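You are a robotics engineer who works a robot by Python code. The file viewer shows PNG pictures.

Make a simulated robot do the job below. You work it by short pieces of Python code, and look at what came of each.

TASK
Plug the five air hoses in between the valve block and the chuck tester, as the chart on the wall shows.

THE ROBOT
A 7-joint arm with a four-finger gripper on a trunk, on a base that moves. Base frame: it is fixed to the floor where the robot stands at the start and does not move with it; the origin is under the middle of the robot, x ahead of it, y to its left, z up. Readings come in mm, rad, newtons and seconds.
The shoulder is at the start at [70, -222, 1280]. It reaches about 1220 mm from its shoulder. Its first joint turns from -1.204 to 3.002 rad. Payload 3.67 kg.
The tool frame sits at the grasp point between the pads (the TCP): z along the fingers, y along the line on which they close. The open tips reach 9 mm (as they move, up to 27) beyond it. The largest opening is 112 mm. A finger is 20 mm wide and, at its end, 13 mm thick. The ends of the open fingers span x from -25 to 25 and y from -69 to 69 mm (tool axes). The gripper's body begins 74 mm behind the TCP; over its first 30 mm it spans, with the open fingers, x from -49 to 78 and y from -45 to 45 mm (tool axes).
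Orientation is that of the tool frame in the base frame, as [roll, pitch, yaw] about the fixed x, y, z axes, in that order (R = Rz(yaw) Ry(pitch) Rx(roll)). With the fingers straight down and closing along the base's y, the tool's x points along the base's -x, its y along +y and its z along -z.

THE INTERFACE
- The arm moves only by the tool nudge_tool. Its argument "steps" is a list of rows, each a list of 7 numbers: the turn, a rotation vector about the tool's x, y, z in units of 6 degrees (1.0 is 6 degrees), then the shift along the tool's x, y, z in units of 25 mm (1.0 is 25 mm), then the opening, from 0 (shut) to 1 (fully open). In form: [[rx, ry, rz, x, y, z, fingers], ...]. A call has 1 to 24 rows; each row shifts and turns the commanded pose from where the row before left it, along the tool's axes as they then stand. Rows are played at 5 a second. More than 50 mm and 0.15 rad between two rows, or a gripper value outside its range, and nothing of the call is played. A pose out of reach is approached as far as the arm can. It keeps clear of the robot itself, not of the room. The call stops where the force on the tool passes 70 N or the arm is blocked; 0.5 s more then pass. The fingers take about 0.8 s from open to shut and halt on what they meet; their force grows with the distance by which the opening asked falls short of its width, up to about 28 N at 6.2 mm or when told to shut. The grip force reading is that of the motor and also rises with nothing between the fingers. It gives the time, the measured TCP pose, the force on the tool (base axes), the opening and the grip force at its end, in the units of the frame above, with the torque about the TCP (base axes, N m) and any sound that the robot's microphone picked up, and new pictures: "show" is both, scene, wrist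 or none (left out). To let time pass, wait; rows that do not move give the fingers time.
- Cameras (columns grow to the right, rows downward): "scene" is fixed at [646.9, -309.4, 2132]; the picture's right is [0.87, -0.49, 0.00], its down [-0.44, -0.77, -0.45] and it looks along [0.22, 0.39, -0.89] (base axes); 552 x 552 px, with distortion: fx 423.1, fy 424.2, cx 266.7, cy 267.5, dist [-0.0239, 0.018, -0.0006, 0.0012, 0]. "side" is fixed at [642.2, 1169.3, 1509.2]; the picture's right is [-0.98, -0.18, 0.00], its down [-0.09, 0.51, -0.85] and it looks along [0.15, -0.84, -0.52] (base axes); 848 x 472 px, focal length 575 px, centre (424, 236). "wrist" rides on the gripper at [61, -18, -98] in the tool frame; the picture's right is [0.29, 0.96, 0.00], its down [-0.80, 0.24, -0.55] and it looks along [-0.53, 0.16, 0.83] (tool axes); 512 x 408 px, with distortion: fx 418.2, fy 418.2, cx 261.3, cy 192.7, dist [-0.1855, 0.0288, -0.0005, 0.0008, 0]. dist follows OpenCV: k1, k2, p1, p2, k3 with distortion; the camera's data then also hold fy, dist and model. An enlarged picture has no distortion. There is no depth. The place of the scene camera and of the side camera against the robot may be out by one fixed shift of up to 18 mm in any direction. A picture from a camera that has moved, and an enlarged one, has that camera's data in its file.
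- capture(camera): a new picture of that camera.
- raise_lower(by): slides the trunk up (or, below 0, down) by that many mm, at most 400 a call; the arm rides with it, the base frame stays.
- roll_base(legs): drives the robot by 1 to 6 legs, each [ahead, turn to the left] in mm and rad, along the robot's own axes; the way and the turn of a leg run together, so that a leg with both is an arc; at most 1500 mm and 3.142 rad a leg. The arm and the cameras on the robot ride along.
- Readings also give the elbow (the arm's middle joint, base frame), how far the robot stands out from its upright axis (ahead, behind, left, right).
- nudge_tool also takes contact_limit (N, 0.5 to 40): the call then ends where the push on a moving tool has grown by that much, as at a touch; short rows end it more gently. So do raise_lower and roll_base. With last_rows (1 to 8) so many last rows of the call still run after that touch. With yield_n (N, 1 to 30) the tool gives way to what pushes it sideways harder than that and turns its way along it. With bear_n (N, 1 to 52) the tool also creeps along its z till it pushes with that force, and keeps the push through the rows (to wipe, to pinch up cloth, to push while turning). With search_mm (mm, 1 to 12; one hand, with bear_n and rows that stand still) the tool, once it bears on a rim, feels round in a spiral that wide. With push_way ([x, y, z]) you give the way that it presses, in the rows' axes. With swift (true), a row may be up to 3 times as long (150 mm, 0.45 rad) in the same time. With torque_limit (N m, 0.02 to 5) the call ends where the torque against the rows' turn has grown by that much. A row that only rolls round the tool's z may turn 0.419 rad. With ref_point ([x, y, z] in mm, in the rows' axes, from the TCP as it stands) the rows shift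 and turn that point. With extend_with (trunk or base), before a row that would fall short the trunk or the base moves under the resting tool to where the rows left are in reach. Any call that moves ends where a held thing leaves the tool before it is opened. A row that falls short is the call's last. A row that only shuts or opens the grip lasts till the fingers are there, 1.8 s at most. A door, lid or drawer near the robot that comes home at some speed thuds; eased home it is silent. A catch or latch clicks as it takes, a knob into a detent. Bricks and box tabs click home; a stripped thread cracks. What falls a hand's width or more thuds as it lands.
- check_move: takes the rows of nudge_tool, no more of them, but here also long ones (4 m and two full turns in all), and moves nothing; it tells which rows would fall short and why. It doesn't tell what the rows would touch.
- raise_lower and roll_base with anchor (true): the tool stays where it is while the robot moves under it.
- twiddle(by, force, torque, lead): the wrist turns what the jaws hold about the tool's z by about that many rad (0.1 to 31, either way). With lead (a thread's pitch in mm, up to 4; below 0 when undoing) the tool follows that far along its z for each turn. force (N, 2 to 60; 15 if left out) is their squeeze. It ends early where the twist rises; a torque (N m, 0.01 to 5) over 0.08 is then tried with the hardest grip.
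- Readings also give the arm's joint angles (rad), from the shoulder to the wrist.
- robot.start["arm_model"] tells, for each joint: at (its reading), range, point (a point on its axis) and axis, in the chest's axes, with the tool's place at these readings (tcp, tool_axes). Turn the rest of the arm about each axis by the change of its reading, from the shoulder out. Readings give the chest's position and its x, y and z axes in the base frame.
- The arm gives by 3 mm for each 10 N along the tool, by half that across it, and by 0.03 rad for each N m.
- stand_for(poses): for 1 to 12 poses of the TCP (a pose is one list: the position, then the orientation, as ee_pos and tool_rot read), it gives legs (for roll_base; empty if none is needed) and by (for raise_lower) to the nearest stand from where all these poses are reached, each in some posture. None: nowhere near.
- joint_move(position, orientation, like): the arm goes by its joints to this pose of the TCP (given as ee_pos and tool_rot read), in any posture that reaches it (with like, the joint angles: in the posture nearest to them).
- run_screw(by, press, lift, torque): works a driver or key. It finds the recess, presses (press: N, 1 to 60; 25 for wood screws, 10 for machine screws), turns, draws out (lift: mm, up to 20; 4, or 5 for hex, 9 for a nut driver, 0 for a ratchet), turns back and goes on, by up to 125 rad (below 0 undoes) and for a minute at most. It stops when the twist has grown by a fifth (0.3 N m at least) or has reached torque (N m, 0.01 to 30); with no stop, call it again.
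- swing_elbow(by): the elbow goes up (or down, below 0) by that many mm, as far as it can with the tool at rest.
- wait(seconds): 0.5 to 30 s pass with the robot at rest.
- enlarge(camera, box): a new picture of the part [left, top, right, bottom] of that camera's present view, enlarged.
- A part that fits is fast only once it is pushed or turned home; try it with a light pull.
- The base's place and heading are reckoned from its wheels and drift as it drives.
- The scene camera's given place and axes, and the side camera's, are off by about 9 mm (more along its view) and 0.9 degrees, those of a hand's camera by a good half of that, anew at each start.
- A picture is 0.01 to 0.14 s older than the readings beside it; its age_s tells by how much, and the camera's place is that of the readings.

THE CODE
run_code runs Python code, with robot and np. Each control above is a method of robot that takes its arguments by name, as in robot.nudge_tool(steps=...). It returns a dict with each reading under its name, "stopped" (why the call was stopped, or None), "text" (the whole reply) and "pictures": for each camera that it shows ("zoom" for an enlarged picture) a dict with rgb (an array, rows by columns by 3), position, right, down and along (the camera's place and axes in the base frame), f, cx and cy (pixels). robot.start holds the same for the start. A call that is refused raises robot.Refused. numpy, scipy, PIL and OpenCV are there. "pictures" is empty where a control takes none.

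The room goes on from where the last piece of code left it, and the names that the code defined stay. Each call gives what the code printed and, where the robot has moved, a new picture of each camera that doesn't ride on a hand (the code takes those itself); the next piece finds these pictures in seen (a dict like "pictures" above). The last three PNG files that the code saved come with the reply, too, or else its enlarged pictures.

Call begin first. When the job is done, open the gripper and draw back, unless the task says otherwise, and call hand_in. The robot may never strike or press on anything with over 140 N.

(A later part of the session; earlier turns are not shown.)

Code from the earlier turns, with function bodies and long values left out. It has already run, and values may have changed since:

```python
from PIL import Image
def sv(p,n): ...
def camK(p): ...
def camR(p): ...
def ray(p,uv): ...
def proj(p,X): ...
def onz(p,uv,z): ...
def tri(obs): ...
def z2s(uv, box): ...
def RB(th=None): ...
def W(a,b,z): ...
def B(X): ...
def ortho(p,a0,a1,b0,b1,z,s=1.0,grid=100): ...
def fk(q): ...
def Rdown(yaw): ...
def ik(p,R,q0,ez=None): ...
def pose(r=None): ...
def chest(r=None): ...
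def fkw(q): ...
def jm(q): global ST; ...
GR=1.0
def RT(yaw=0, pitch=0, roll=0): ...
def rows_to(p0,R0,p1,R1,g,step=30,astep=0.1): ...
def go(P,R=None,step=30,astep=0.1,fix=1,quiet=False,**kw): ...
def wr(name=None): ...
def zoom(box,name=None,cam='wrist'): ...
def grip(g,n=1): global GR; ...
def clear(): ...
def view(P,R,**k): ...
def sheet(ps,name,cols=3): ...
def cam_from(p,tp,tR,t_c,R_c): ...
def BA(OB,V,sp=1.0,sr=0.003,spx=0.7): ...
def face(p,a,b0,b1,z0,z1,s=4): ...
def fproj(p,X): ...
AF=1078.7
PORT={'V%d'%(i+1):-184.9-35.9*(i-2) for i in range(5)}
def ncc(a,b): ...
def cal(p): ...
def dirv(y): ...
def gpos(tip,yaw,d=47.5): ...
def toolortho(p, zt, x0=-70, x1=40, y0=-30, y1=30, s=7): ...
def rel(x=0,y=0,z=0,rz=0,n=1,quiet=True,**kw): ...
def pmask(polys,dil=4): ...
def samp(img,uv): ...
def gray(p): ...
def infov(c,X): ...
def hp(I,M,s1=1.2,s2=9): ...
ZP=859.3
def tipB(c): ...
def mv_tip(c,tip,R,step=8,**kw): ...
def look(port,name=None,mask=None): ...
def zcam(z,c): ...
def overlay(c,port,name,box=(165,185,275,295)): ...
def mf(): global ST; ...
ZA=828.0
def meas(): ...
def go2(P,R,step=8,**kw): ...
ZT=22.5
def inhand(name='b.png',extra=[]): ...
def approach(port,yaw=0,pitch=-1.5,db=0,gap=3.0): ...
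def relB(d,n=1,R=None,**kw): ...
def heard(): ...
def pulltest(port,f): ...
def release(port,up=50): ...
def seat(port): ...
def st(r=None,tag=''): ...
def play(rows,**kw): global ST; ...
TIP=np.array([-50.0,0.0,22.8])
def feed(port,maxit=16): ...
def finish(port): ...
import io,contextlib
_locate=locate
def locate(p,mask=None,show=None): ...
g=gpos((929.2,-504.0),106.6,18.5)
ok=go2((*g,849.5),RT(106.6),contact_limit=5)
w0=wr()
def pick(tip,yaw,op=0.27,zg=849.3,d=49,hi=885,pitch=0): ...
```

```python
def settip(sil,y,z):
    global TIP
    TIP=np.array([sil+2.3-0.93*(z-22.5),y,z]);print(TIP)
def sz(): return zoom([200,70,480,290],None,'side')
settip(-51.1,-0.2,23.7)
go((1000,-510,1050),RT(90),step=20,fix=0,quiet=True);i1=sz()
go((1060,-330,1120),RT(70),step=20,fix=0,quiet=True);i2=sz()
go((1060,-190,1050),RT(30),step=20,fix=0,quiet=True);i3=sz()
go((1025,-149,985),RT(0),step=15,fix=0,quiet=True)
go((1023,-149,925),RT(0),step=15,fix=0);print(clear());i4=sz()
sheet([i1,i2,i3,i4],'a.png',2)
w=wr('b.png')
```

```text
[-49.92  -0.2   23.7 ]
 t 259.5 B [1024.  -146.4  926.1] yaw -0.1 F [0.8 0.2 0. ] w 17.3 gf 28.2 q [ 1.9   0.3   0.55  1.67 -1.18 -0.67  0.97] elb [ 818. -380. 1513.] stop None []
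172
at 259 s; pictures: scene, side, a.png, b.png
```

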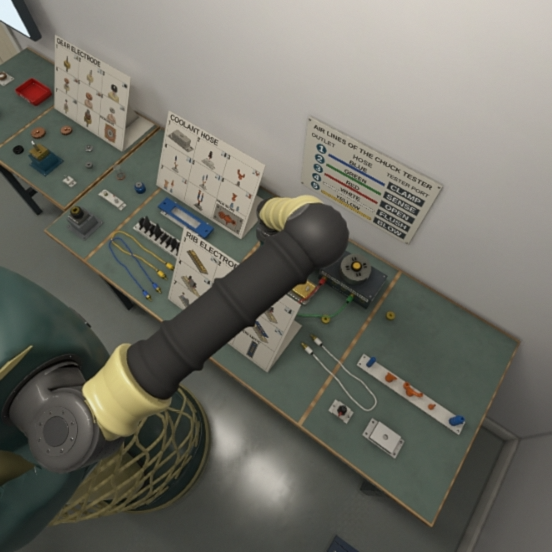

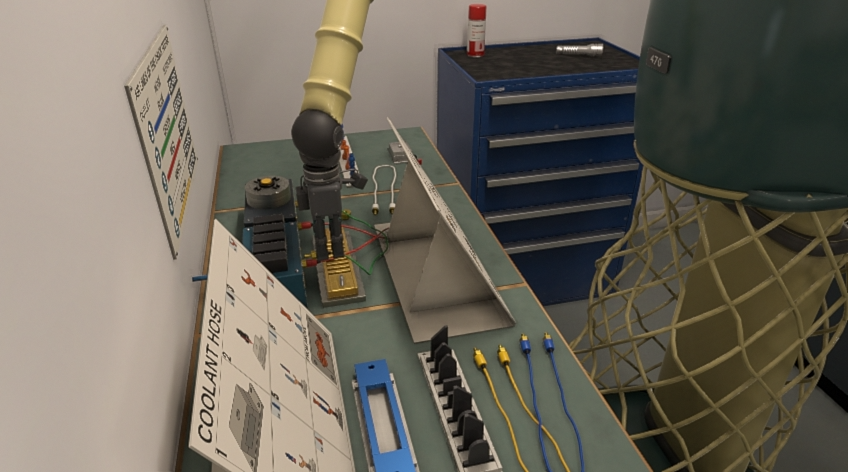

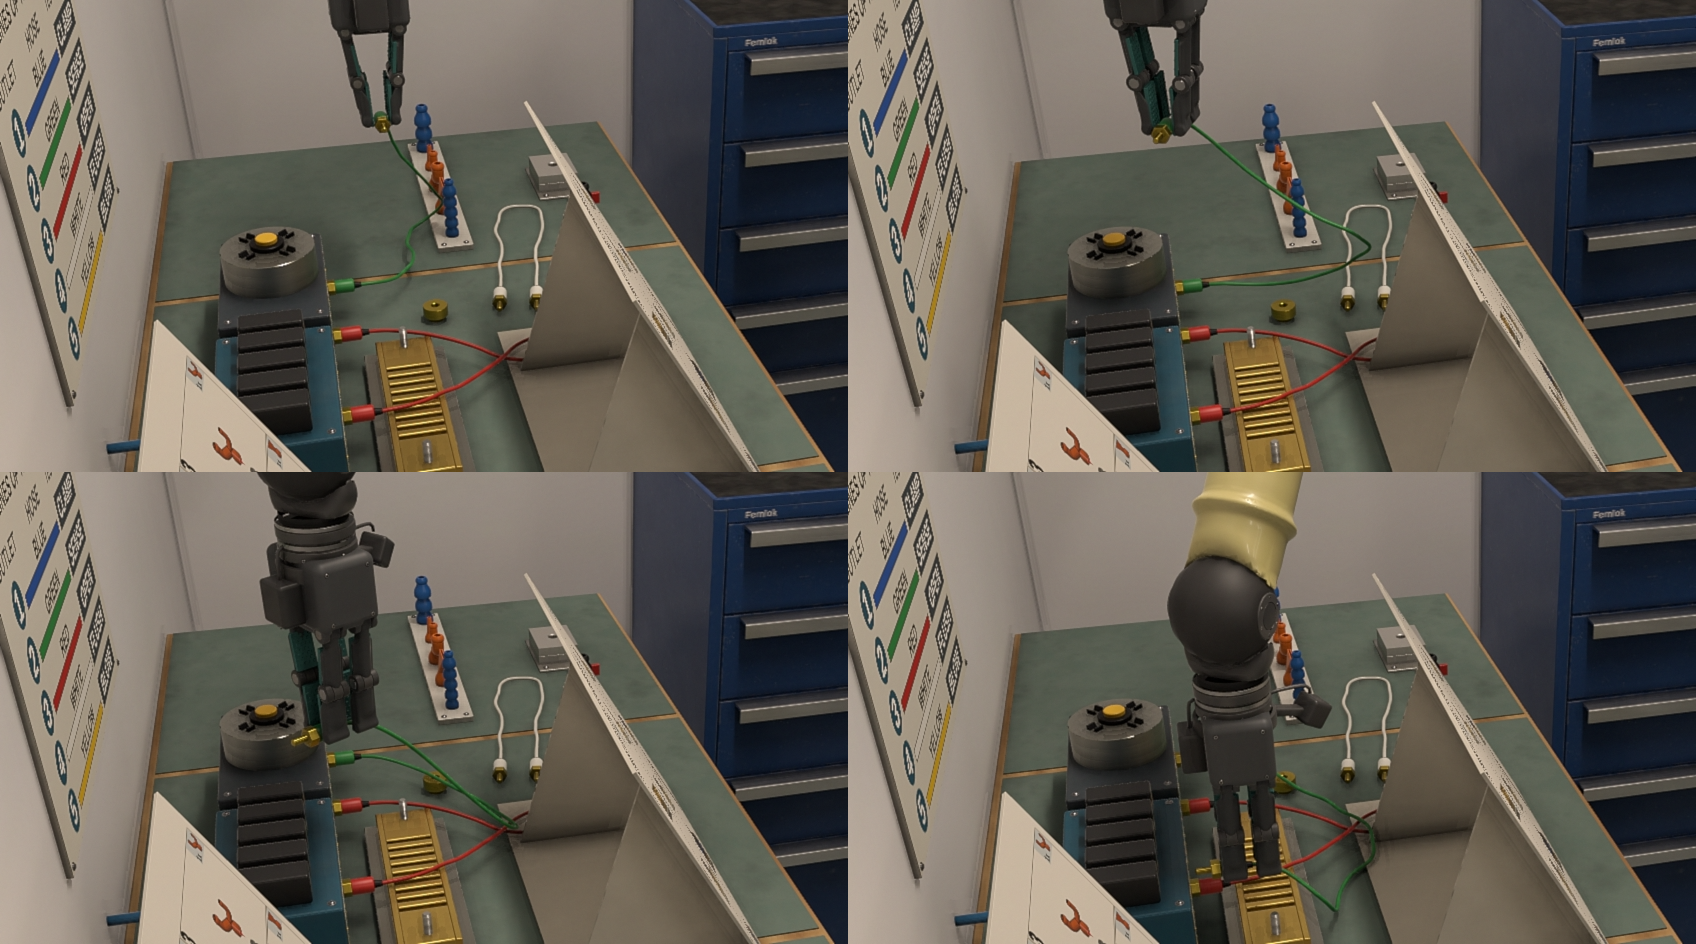

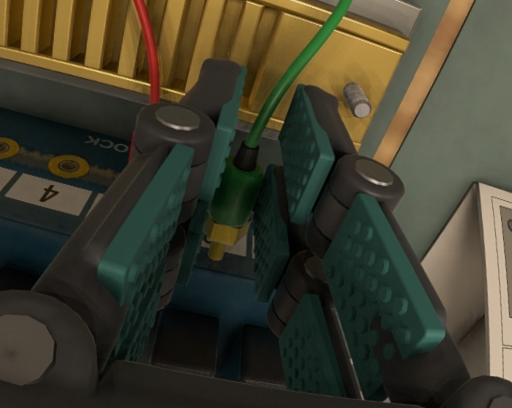

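```python
ST=robot.swing_elbow(by=-60);st()
c=approach('V2',pitch=-1.2)
e=tipB(c)-[AF,PORT['V2'],ZP]
overlay(c,'V2','b.png')
if abs(e[1])<1.2 and abs(e[2])<1.6: 
    done=finish('V2')
    zoom([230,170,430,320],'c.png','side')
```

```text
t 260.5 B [1023.9 -146.2  926.2] yaw 0.0 F [0.7 0.8 0.8] w 17.3 gf 27.7 q [ 1.77  0.45  0.79  1.67 -1.42 -0.86  1.06] elb [ 807. -450. 1452.] stop None []
  tip-port [-5.62  2.07 42.35] yaw -0.0 pitch 0.1 F [0.69 0.78 0.8 ]
  tip-port [-3.56 -0.38 14.6 ] yaw -0.1 pitch -1.1 F [ 0.25  0.54 -0.9 ]
  tip-port [-3.26 -0.62  1.8 ] yaw -0.1 pitch -1.5 F [ 1.14 -0.64  0.1 ]
  tip-port [-3.2  -0.17  0.72] yaw -0.1 pitch -1.1 F [ 0.15 -0.4   0.2 ]
  meanF [-0.25 -0.27  0.  ] tq [-0.03 -0.01  0.02]
 t 264.9 B [1026.6 -148.7  884.7] yaw -0.0 F [ 0.2 -0.2 -0.2] w 17.3 gf 27.8 q [ 1.71  0.43  0.78  1.6  -1.41 -0.85  1.02] elb [ 814. -439. 1423.] stop None []
  tip-port [-3.36 -0.14  0.74] yaw -0.1 pitch -1.1 F [ 0.23 -0.22 -0.2 ]
  meanF [ 0.2  -0.09 -0.31] tq [0.01 0.   0.  ]
  tip-port [-0.84 -0.26  0.08] yaw -0.1 pitch -1.1 F [-0.33  0.48 -1.2 ]
  meanF [ 0.14  0.21 -0.12] tq [-0.    0.01  0.  ]
  tip-port [ 1.14  0.34 -0.51] yaw -0.1 pitch -1.1 F [-0.5   0.12 -0.3 ]
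  meanF [-1.95 -0.01 -1.54] tq [ 0.01  0.21 -0.02]
  tip-port [ 4.03  0.   -0.43] yaw -0.1 pitch -1.5 F [-2.05 -0.38 -3.2 ]
  meanF [-3.66 -0.06 -2.76] tq [-0.02  0.21 -0.03]
  tip-port [ 6.7   0.02 -0.45] yaw -0.2 pitch -1.5 F [-3.6  -0.87 -3.4 ]
  meanF [-6.15  0.21 -0.01] tq [0.03 0.13 0.  ]
  tip-port [ 8.58 -0.   -0.45] yaw -0.0 pitch 0.1 F [-6.26  0.03  1.1 ]
  meanF [-7.66  1.02  0.68] tq [0.01 0.12 0.04]
  tip-port [ 9.02 -0.   -0.46] yaw 0.1 pitch 0.1 F [-7.58  1.95  0.2 ]
  meanF [-10.6   -2.56   1.66] tq [-0.05  0.15 -0.14]
  tip-port [ 9.73  0.07 -0.43] yaw -0.3 pitch 0.0 F [-11.    -3.07   2.8 ]
  meanF [-9.9   1.05 -1.69] tq [-0.02  0.26  0.02]
  tip-port [12.18  0.07 -0.38] yaw 0.0 pitch -0.3 F [-10.29   0.12  -1.6 ]
   >> ['heard: snap']
  meanF [-9.89  0.21  0.47] tq [-0.01  0.19 -0.02]
  tip-port [13.95  0.11 -0.32] yaw -0.0 pitch -0.1 F [-10.33  -0.19  -0.2 ]
  meanF [-12.86  -0.13  -0.45] tq [ 0.02  0.31 -0.08]
  tip-port [14.43  0.11 -0.37] yaw -0.1 pitch -0.4 F [-13.22  -0.73  -0.3 ]
  meanF [-17.61  -0.09   1.39] tq [-0.01  0.36 -0.03]
  tip-port [14.46  0.12 -0.38] yaw -0.1 pitch -0.4 F [-17.33  -0.81   1.9 ]
snap True depth 14.455036540978881
  tip-port [14.47  0.12 -0.38] yaw -0.1 pitch -0.4 F [-17.33  -0.81   1.9 ]
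  meanF [-2.06  0.36 -0.65] tq [-0.01  0.13  0.  ]
  meanF [ 1.18 -3.37  4.74] tq [-0.06 -0.18 -0.1 ]
  meanF [ 4.08 -3.39  4.73] tq [-0.08 -0.24 -0.11]
  meanF [ 7.62 -2.55  4.32] tq [-0.08 -0.35 -0.11]
  tip-port [14.22  0.19 -0.14] yaw -0.1 pitch 1.1 F [ 7.42 -3.97  4.4 ]
pull 7.6 N, gave 0.25 mm
  meanF [ 2.39 -1.15  5.12] tq [ 0.01 -0.28 -0.09]
held True
 t 288.1 B [1043.2 -148.2  885. ] yaw 0.1 F [-0.2  0.1 -0.3] w 23.1 gf 0.1 q [ 1.68  0.42  0.8   1.56 -1.44 -0.84  1.02] elb [ 820. -435. 1418.] stop None []
 t 291.2 B [1044.1 -147.6  929.2] yaw 0.1 F [ 0.5 -0.3 -0.2] w 23.1 gf 0.1 q [ 1.74  0.44  0.81  1.61 -1.41 -0.88  1.01] elb [ 815. -446. 1453.] stop None []
at 291 s; pictures: scene, side, b.png, a.png, c.png
```

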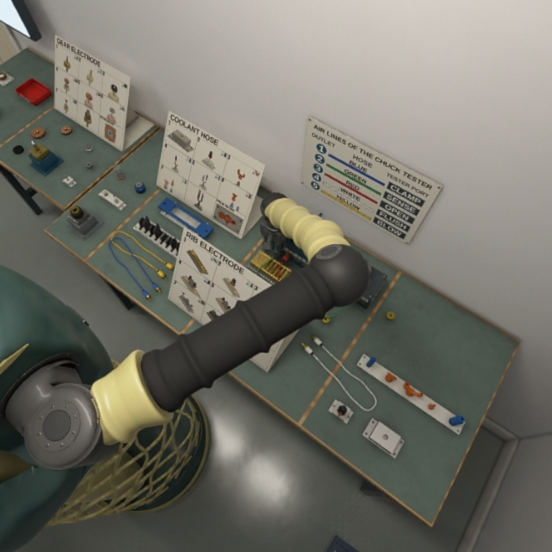

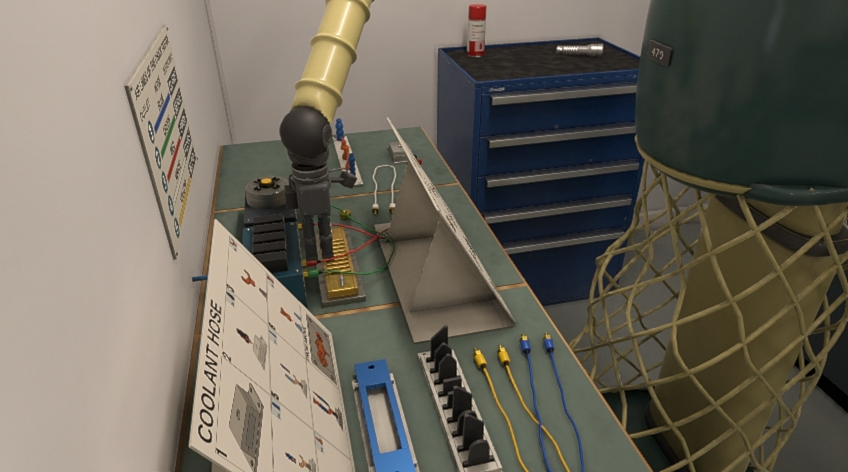

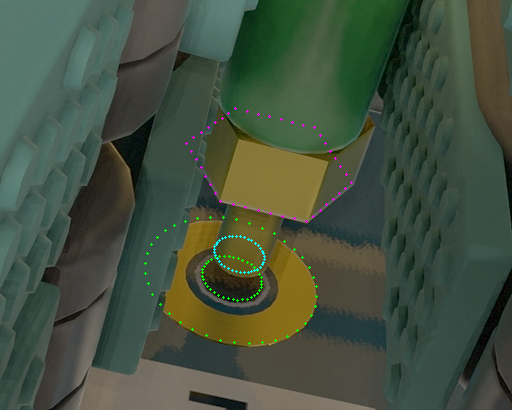

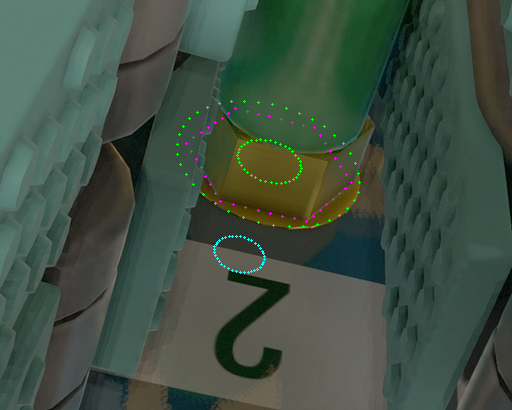

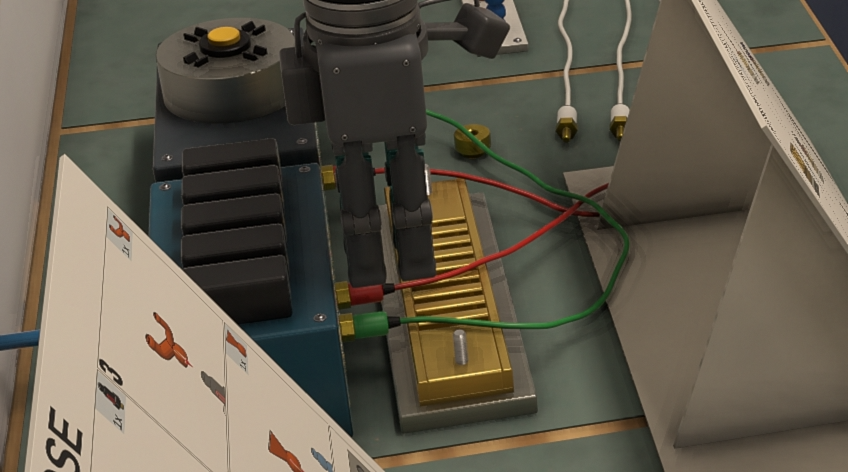

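```python
go((1035,-200,1000),RT(0),fix=0,quiet=True)
go((1020,-480,1020),RT(10),fix=0,quiet=True)
go((930,-500,1000),RT(80),fix=0,quiet=True)
grip(0.7)
go((875,-480,915),RT(80),step=15,fix=0)
w2=cal(wr('b.png'))
Image.fromarray(ortho(w2,820,930,-500,-370,ZA,6,10)).save('c.png')
```

```text
t 299.7 B [ 930.4 -504.3  998.9] yaw 79.9 F [0.4 0.  0. ] w 78.0 gf 0.0 q [ 1.98  1.13  0.7   1.82 -1.51 -1.04 -0.82] elb [ 560. -701. 1461.] stop None []
 t 302.0 B [ 876.9 -478.6  915.8] yaw 79.9 F [ 0.2  0.7 -0.1] w 78.0 gf 0.0 q [ 1.87  1.12  0.65  1.9  -1.67 -0.92 -0.68] elb [ 570. -697. 1436.] stop None []
at 302 s; pictures: scene, side, b.png, c.png
```

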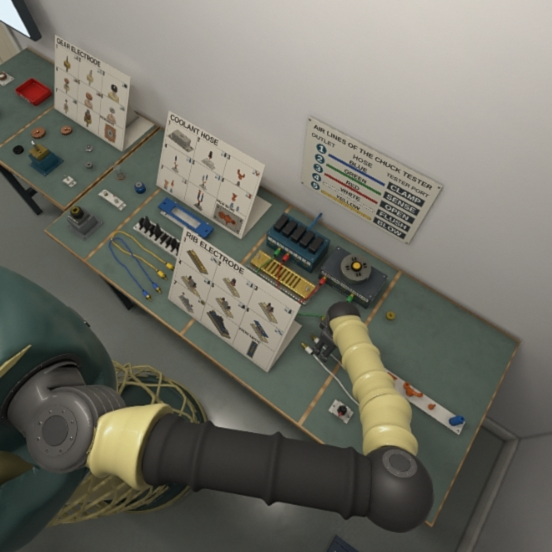

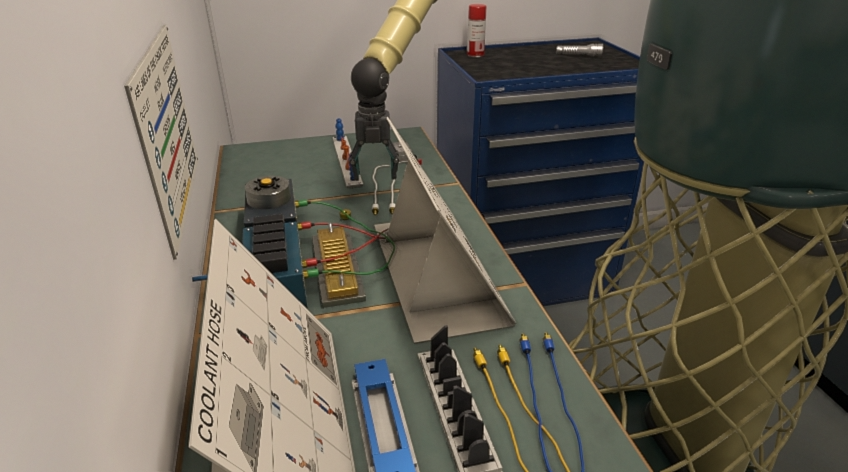

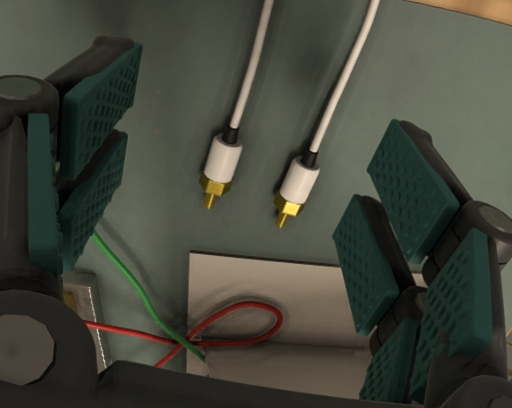

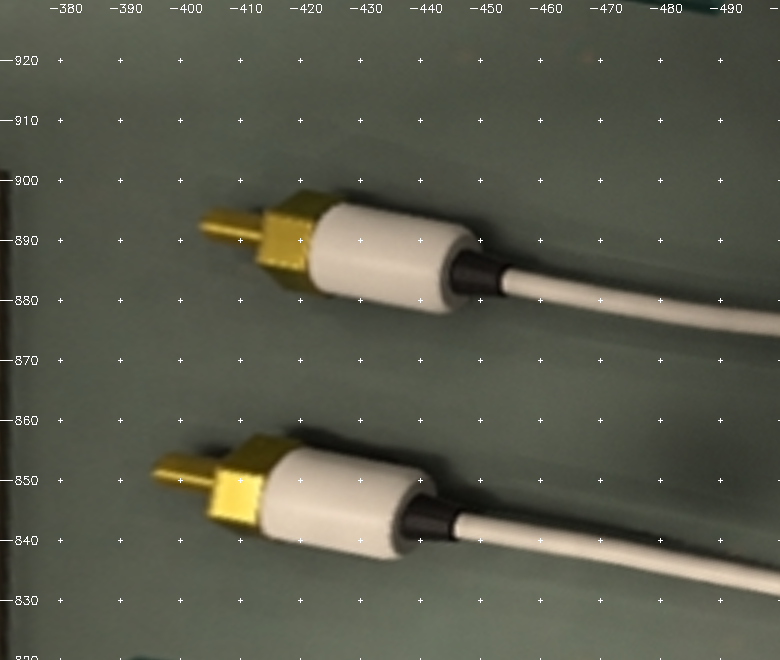

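```python
pick((892.7,-404),79.2)
```

```text
t 303.0 B [ 877.2 -478.4  916.1] yaw 79.9 F [-0.2 -0.8  0.2] w 29.9 gf 0.0 q [ 1.87  1.12  0.65  1.9  -1.66 -0.92 -0.68] elb [ 564. -699. 1434.] stop None []
 t 306.3 B [ 882.8 -451.8  849.7] yaw 79.1 F [0.1 0.  0. ] w 29.9 gf 0.0 q [ 1.77  1.01  0.63  1.85 -1.7  -0.8  -0.58] elb [ 619. -672. 1411.] stop None []
 t 307.1 B [ 882.4 -451.6  850.1] yaw 79.1 F [-0.4  0.1 -0.8] w 17.7 gf 27.9 q [ 1.77  1.01  0.63  1.85 -1.7  -0.8  -0.58] elb [ 617. -671. 1410.] stop None []
grasp z 849.8017910074262 850.262329869028 -> tip z 23.23206043822711
 t 308.0 B [ 882.5 -452.9  874.3] yaw 79.1 F [-0.4  0.1 -0.4] w 17.7 gf 27.2 q [ 1.78  1.04  0.66  1.87 -1.71 -0.84 -0.59] elb [ 606. -679. 1416.] stop None []
at 308 s; pictures: scene, side, b.png
```

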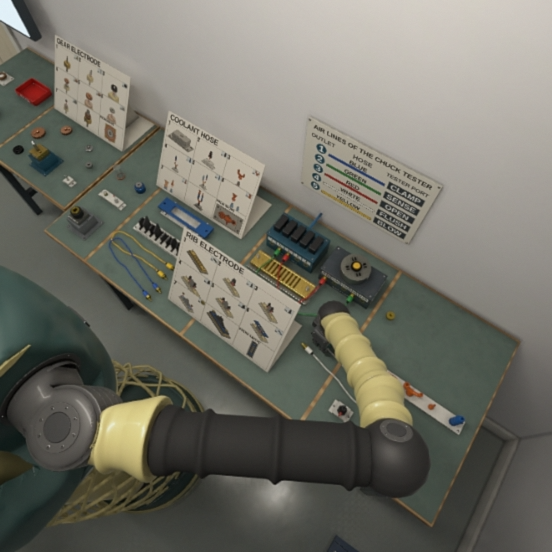

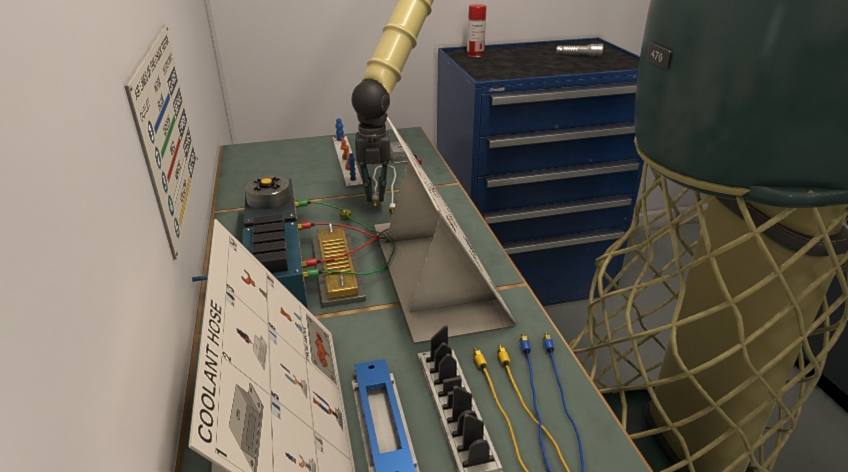

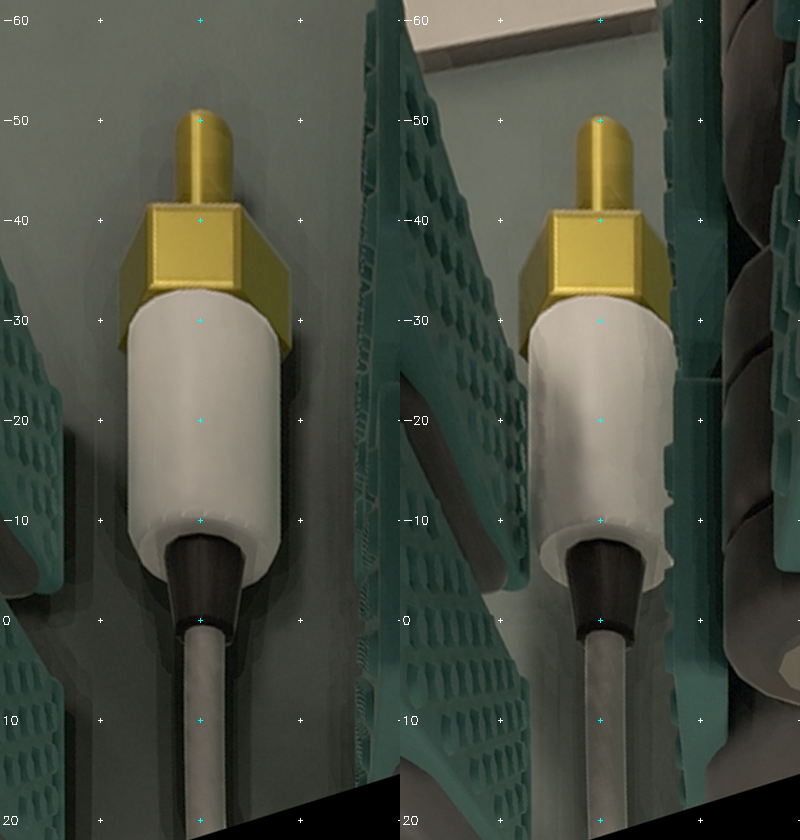

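```python
settip(-50.5,-0.4,23.1)
go((900,-470,930),RT(70),step=15,fix=0,quiet=True)
go((980,-482,935),RT(15),step=15,astep=0.08,fix=0,quiet=True)
go((1024,-481,920),RT(0),step=15,fix=0)
zoom([200,110,420,260],'b.png','side')
c=approach('T5',pitch=-0.3)
```

```text
[-48.76  -0.4   23.1 ]
 t 313.9 B [1025.2 -481.   919.6] yaw 0.1 F [-0.2  0.6  0. ] w 17.7 gf 27.6 q [ 1.76  0.9   0.77  1.53 -1.39 -0.93  0.49] elb [ 671. -635. 1425.] stop None []
  tip-port [-4.22 -1.54 37.05] yaw 0.1 pitch -0.5 F [-0.15  0.62  0.  ]
  tip-port [-3.66 -0.26 14.97] yaw -0.3 pitch -0.1 F [ 0.34  0.5  -1.  ]
  tip-port [-4.55  0.11  2.71] yaw 0.3 pitch -0.1 F [-0.52  0.79 -1.  ]
  tip-port [-2.73  1.    0.1 ] yaw -0.2 pitch -0.6 F [ 0.43 -0.97  0.5 ]
  tip-port [-2.71  0.15 -0.56] yaw -0.2 pitch -0.1 F [-0.48 -0.33 -0.1 ]
  tip-port [-2.33  0.06  0.82] yaw 0.3 pitch -0.2 F [ 0.02 -0.67  0.6 ]
  meanF [ 0.13 -0.59  0.  ] tq [-0.01  0.    0.01]
 t 319.0 B [1026.5 -480.3  883.1] yaw 0.2 F [ 0.2 -0.6  0.3] w 17.7 gf 27.7 q [ 1.72  0.87  0.74  1.5  -1.38 -0.88  0.48] elb [ 684. -625. 1406.] stop None []
at 319 s; pictures: scene, side, b.png, a.png
```

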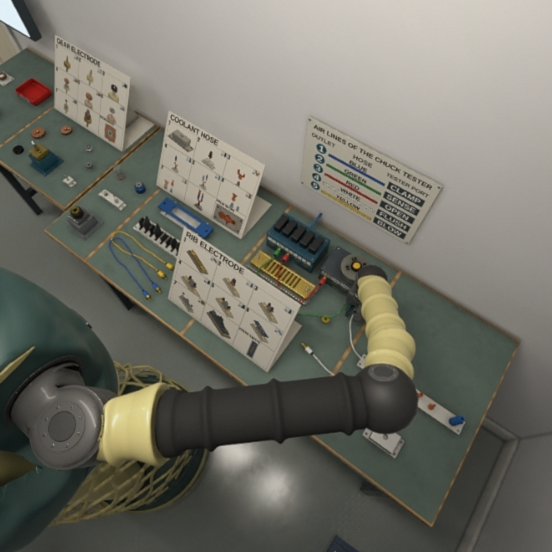

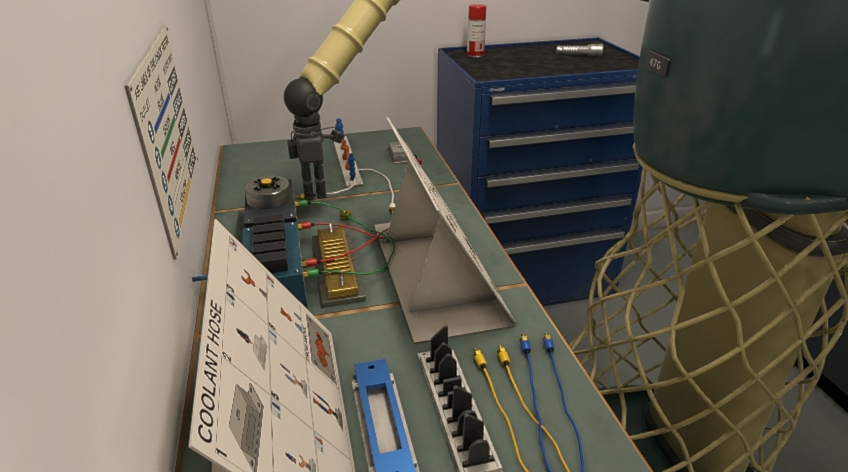

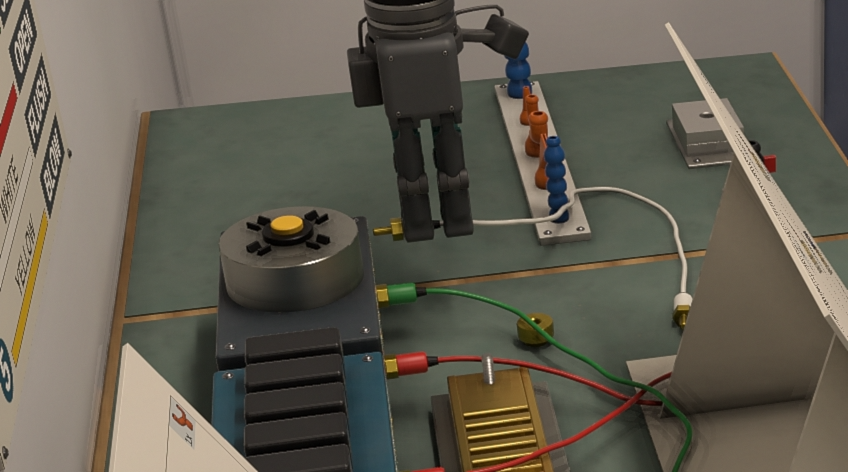

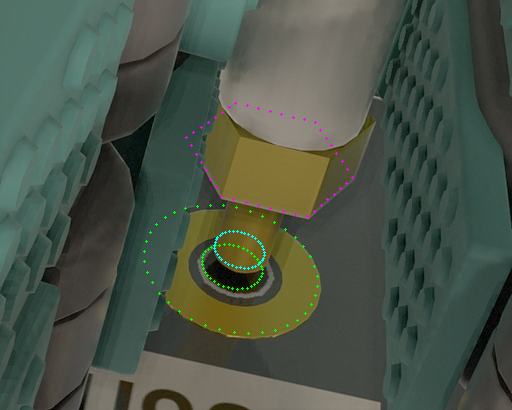

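```python
if finish('T5'):
    go((1000,-500,1000),RT(10),fix=0,quiet=True)
    go((900,-500,990),RT(80),fix=0,quiet=True)
    grip(0.6)
    go((845,-480,925),RT(80),step=15,fix=0)
    w2=cal(wr('b.png'))
    Image.fromarray(ortho(w2,800,900,-500,-370,ZA,6,10)).save('c.png')
```

```text
tip-port [-2.34  0.04  0.63] yaw 0.3 pitch -0.2 F [ 0.15 -0.62  0.3 ]
  meanF [-0.    0.16  0.02] tq [ 0.01 -0.03  0.03]
  tip-port [-0.23  0.07  0.25] yaw 0.3 pitch -0.2 F [ 0.32 -0.26 -0.4 ]
  meanF [-2.97  0.15  1.95] tq [ 0.01 -0.04  0.02]
  tip-port [ 0.78 -0.01  0.7 ] yaw 0.3 pitch -0.2 F [-3.31 -0.01  0.6 ]
  meanF [-3.71 -0.31  3.4 ] tq [-0.06 -0.1  -0.02]
  tip-port [3.94 0.11 0.96] yaw 0.2 pitch -0.2 F [-3.67 -0.07  3.3 ]
  meanF [-3.72  1.08  1.87] tq [ 0.05 -0.01  0.08]
  tip-port [6.62 0.09 1.05] yaw 0.4 pitch -0.4 F [-5.01  1.32  2.6 ]
  meanF [-8.43  1.05  1.98] tq [0.02 0.04 0.02]
  tip-port [7.95 0.1  1.02] yaw -0.4 pitch -0.5 F [-9.11  0.79  2.6 ]
  meanF [-11.06  -0.02   1.1 ] tq [0.01 0.21 0.04]
  tip-port [8.73 0.06 1.14] yaw -0.4 pitch -0.8 F [-11.68  -0.01   1.  ]
  meanF [-13.34   2.06   1.15] tq [0.04 0.28 0.1 ]
  tip-port [9.36 0.06 1.07] yaw -0.2 pitch -0.9 F [-12.62   1.53   1.4 ]
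   >> ['heard: snap']
  meanF [-10.13   0.68   0.35] tq [-0.01  0.18  0.02]
  tip-port [12.23  0.1   0.96] yaw -0.4 pitch -0.7 F [-10.13   0.49   0.  ]
  meanF [-12.23   0.47  -0.88] tq [0.03 0.28 0.02]
  tip-port [13.19  0.06  0.99] yaw -0.4 pitch -1.0 F [-12.48  -0.08  -0.9 ]
  meanF [-16.97   1.3   -0.48] tq [0.04 0.3  0.05]
  tip-port [13.15  0.04  1.03] yaw -0.4 pitch -1.1 F [-16.74   1.67  -0.4 ]
snap True depth 13.1536700253871
  tip-port [13.16  0.04  1.03] yaw -0.4 pitch -1.1 F [-16.74   1.67  -0.4 ]
  meanF [-0.07 -0.78 -1.72] tq [-0.01  0.07  0.  ]
  meanF [ 4.94 -1.21 -3.87] tq [-0.02  0.07 -0.01]
  meanF [ 7.04  0.02 -4.12] tq [-0.03  0.03  0.  ]
  tip-port [13.32  0.13  1.04] yaw -0.4 pitch -0.2 F [ 7.35 -0.31 -3.3 ]
pull 7.0 N, gave -0.16 mm
  meanF [-1.41  2.09 -1.42] tq [0.07 0.04 0.08]
held True
 t 337.5 B [1044.1 -479.2  883.7] yaw -0.3 F [-0.2  0.2  0.4] w 23.1 gf 0.1 q [ 1.68  0.85  0.79  1.45 -1.37 -0.9   0.47] elb [ 689. -617. 1401.] stop None []
 t 339.9 B [1043.1 -480.9  935.4] yaw -0.3 F [0.3 0.3 0.7] w 23.1 gf 0.0 q [ 1.77  0.88  0.78  1.5  -1.36 -0.96  0.47] elb [ 680. -625. 1428.] stop None []
 t 345.7 B [ 901.8 -498.8  992.3] yaw 80.2 F [ 0.6 -1.1  0.7] w 67.0 gf 0.0 q [ 1.98  1.18  0.7   1.89 -1.57 -1.06 -0.79] elb [ 536. -711. 1444.] stop None []
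 t 347.5 B [ 845.3 -481.   926. ] yaw 80.2 F [ 0.3 -0.7  0.2] w 67.0 gf 0.0 q [ 1.93  1.2   0.63  1.99 -1.71 -0.96 -0.67] elb [ 529. -715. 1421.] stop None []
at 348 s; pictures: scene, side, a.png, b.png, c.png
```

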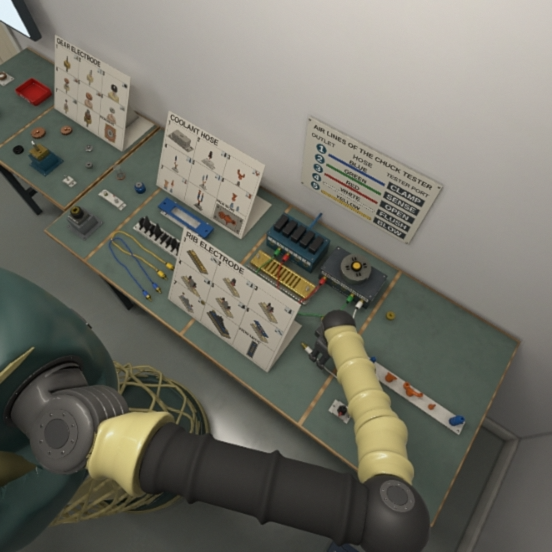

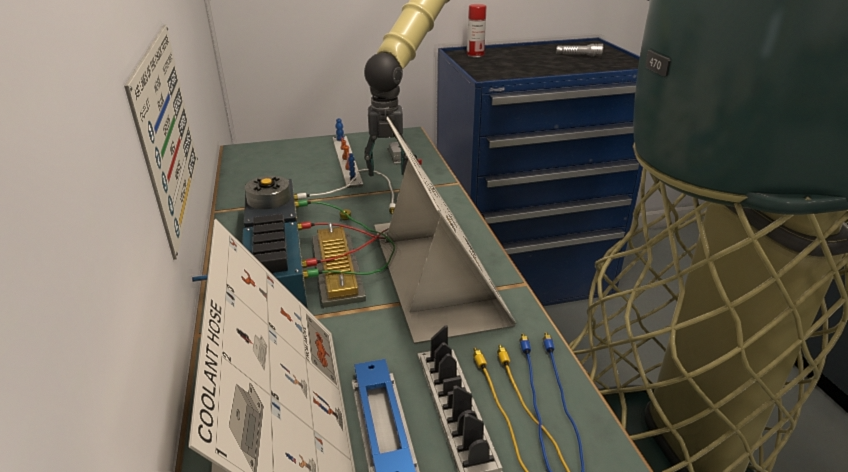

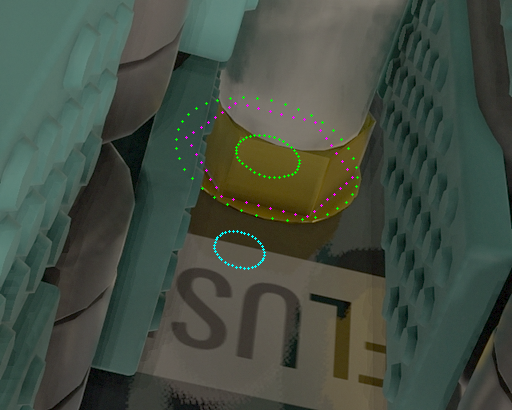

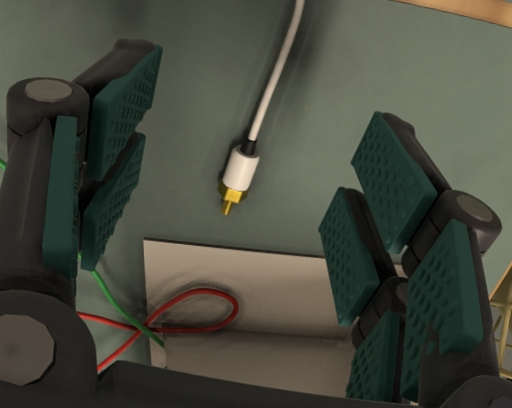

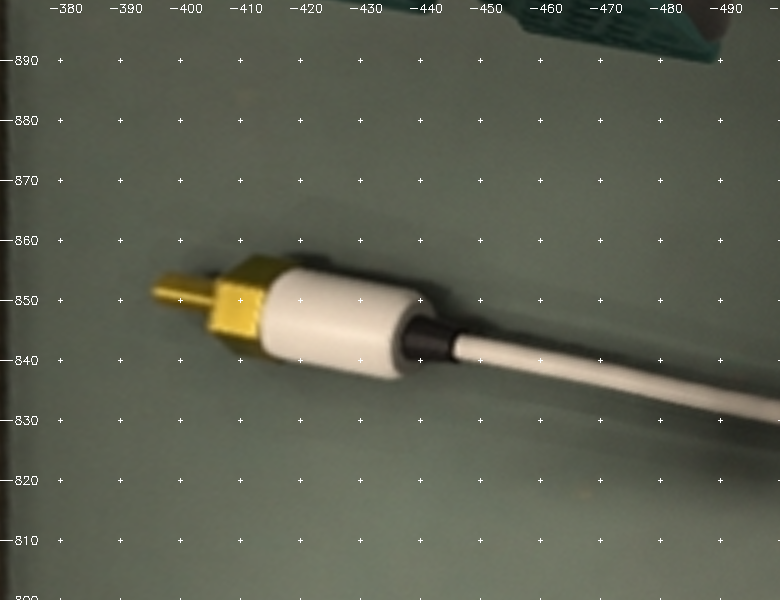

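```python
pick((851.9,-396.4),79.0)
```

```text
t 348.3 B [ 845.1 -480.8  926.3] yaw 80.2 F [-0.5 -0.6  0.3] w 29.9 gf 0.1 q [ 1.93  1.2   0.63  1.99 -1.7  -0.96 -0.67] elb [ 528. -715. 1426.] stop None []
 t 351.6 B [ 841.6 -444.9  849.5] yaw 79.1 F [ 0.5 -0.4 -0.2] w 29.9 gf 0.0 q [ 1.79  1.06  0.6   1.94 -1.78 -0.8  -0.51] elb [ 596. -686. 1409.] stop None []
 t 352.3 B [ 843.  -443.5  849.8] yaw 79.1 F [ 0.3 -0.5  1. ] w 17.4 gf 28.2 q [ 1.79  1.06  0.6   1.94 -1.77 -0.8  -0.51] elb [ 599. -683. 1410.] stop None []
grasp z 849.5910624538474 849.5898027185306 -> tip z 22.790432586189013
 t 353.3 B [ 842.7 -444.5  872.8] yaw 79.1 F [-0.  -0.3  0.2] w 17.4 gf 27.6 q [ 1.84  1.09  0.6   1.97 -1.76 -0.84 -0.53] elb [ 580. -690. 1418.] stop None []
at 353 s; pictures: scene, side, b.png
```

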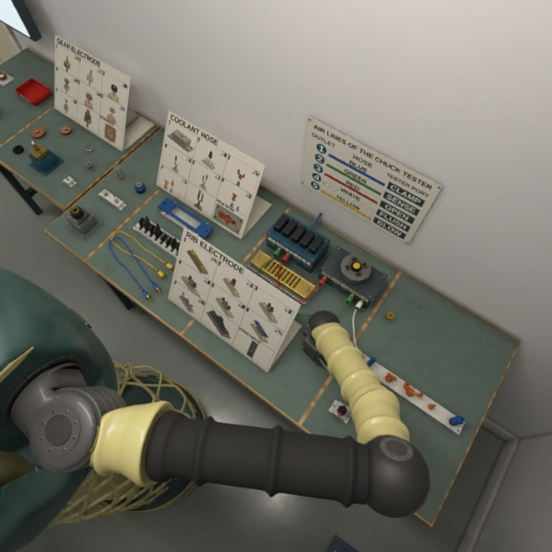

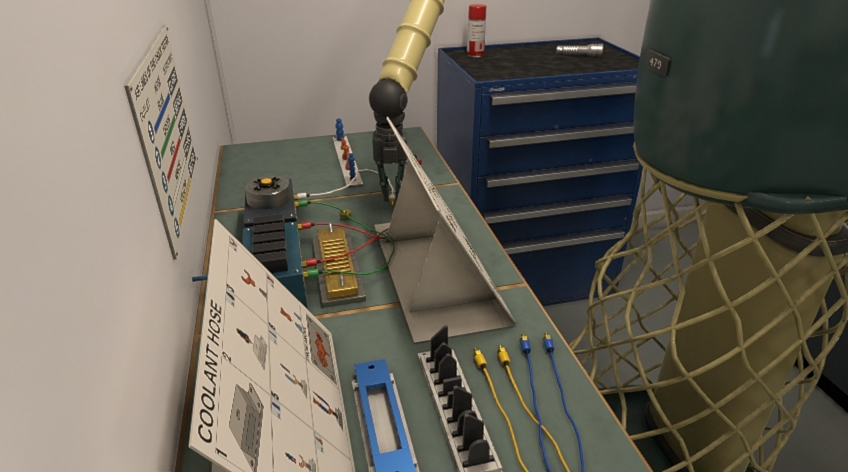

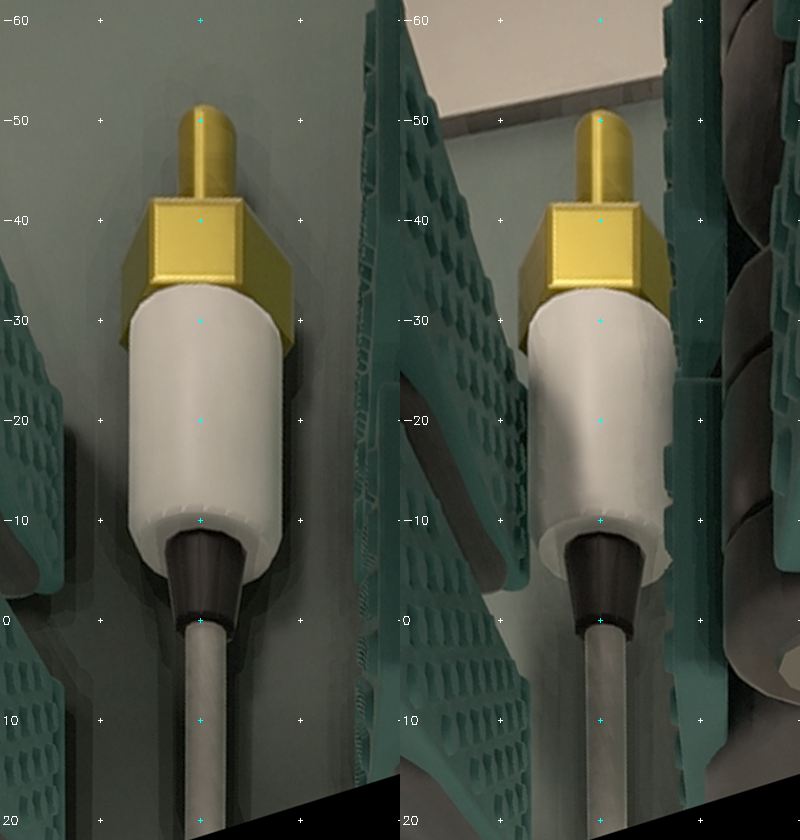

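```python
settip(-51.1,-0.4,23.0)
go((870,-470,960),RT(79),step=15,fix=0,quiet=True)
go((1010,-460,1070),RT(75),step=20,fix=0,quiet=True);i1=sz()
go((1065,-340,1110),RT(60),step=20,fix=0,quiet=True);i2=sz()
go((1060,-235,1050),RT(25),step=20,fix=0,quiet=True);i3=sz()
go((1025,-221,985),RT(0),step=15,fix=0,quiet=True)
go((1024,-221,925),RT(0),step=15,fix=0);print(clear());i4=sz()
sheet([i1,i2,i3,i4],'a.png',2)
w=wr('b.png');Image.fromarray(ortho(cal(w),970,1080,-300,-130,857,5,10)).save('c.png')
```

```text
[-49.27  -0.4   23.  ]
 t 364.5 B [1026.2 -219.5  924. ] yaw -0.1 F [-0.2  0.1 -0.2] w 17.4 gf 28.0 q [ 1.81  0.51  0.69  1.67 -1.36 -0.81  0.94] elb [ 791. -483. 1474.] stop None []
170
at 364 s; pictures: scene, side, a.png, b.png, c.png
```

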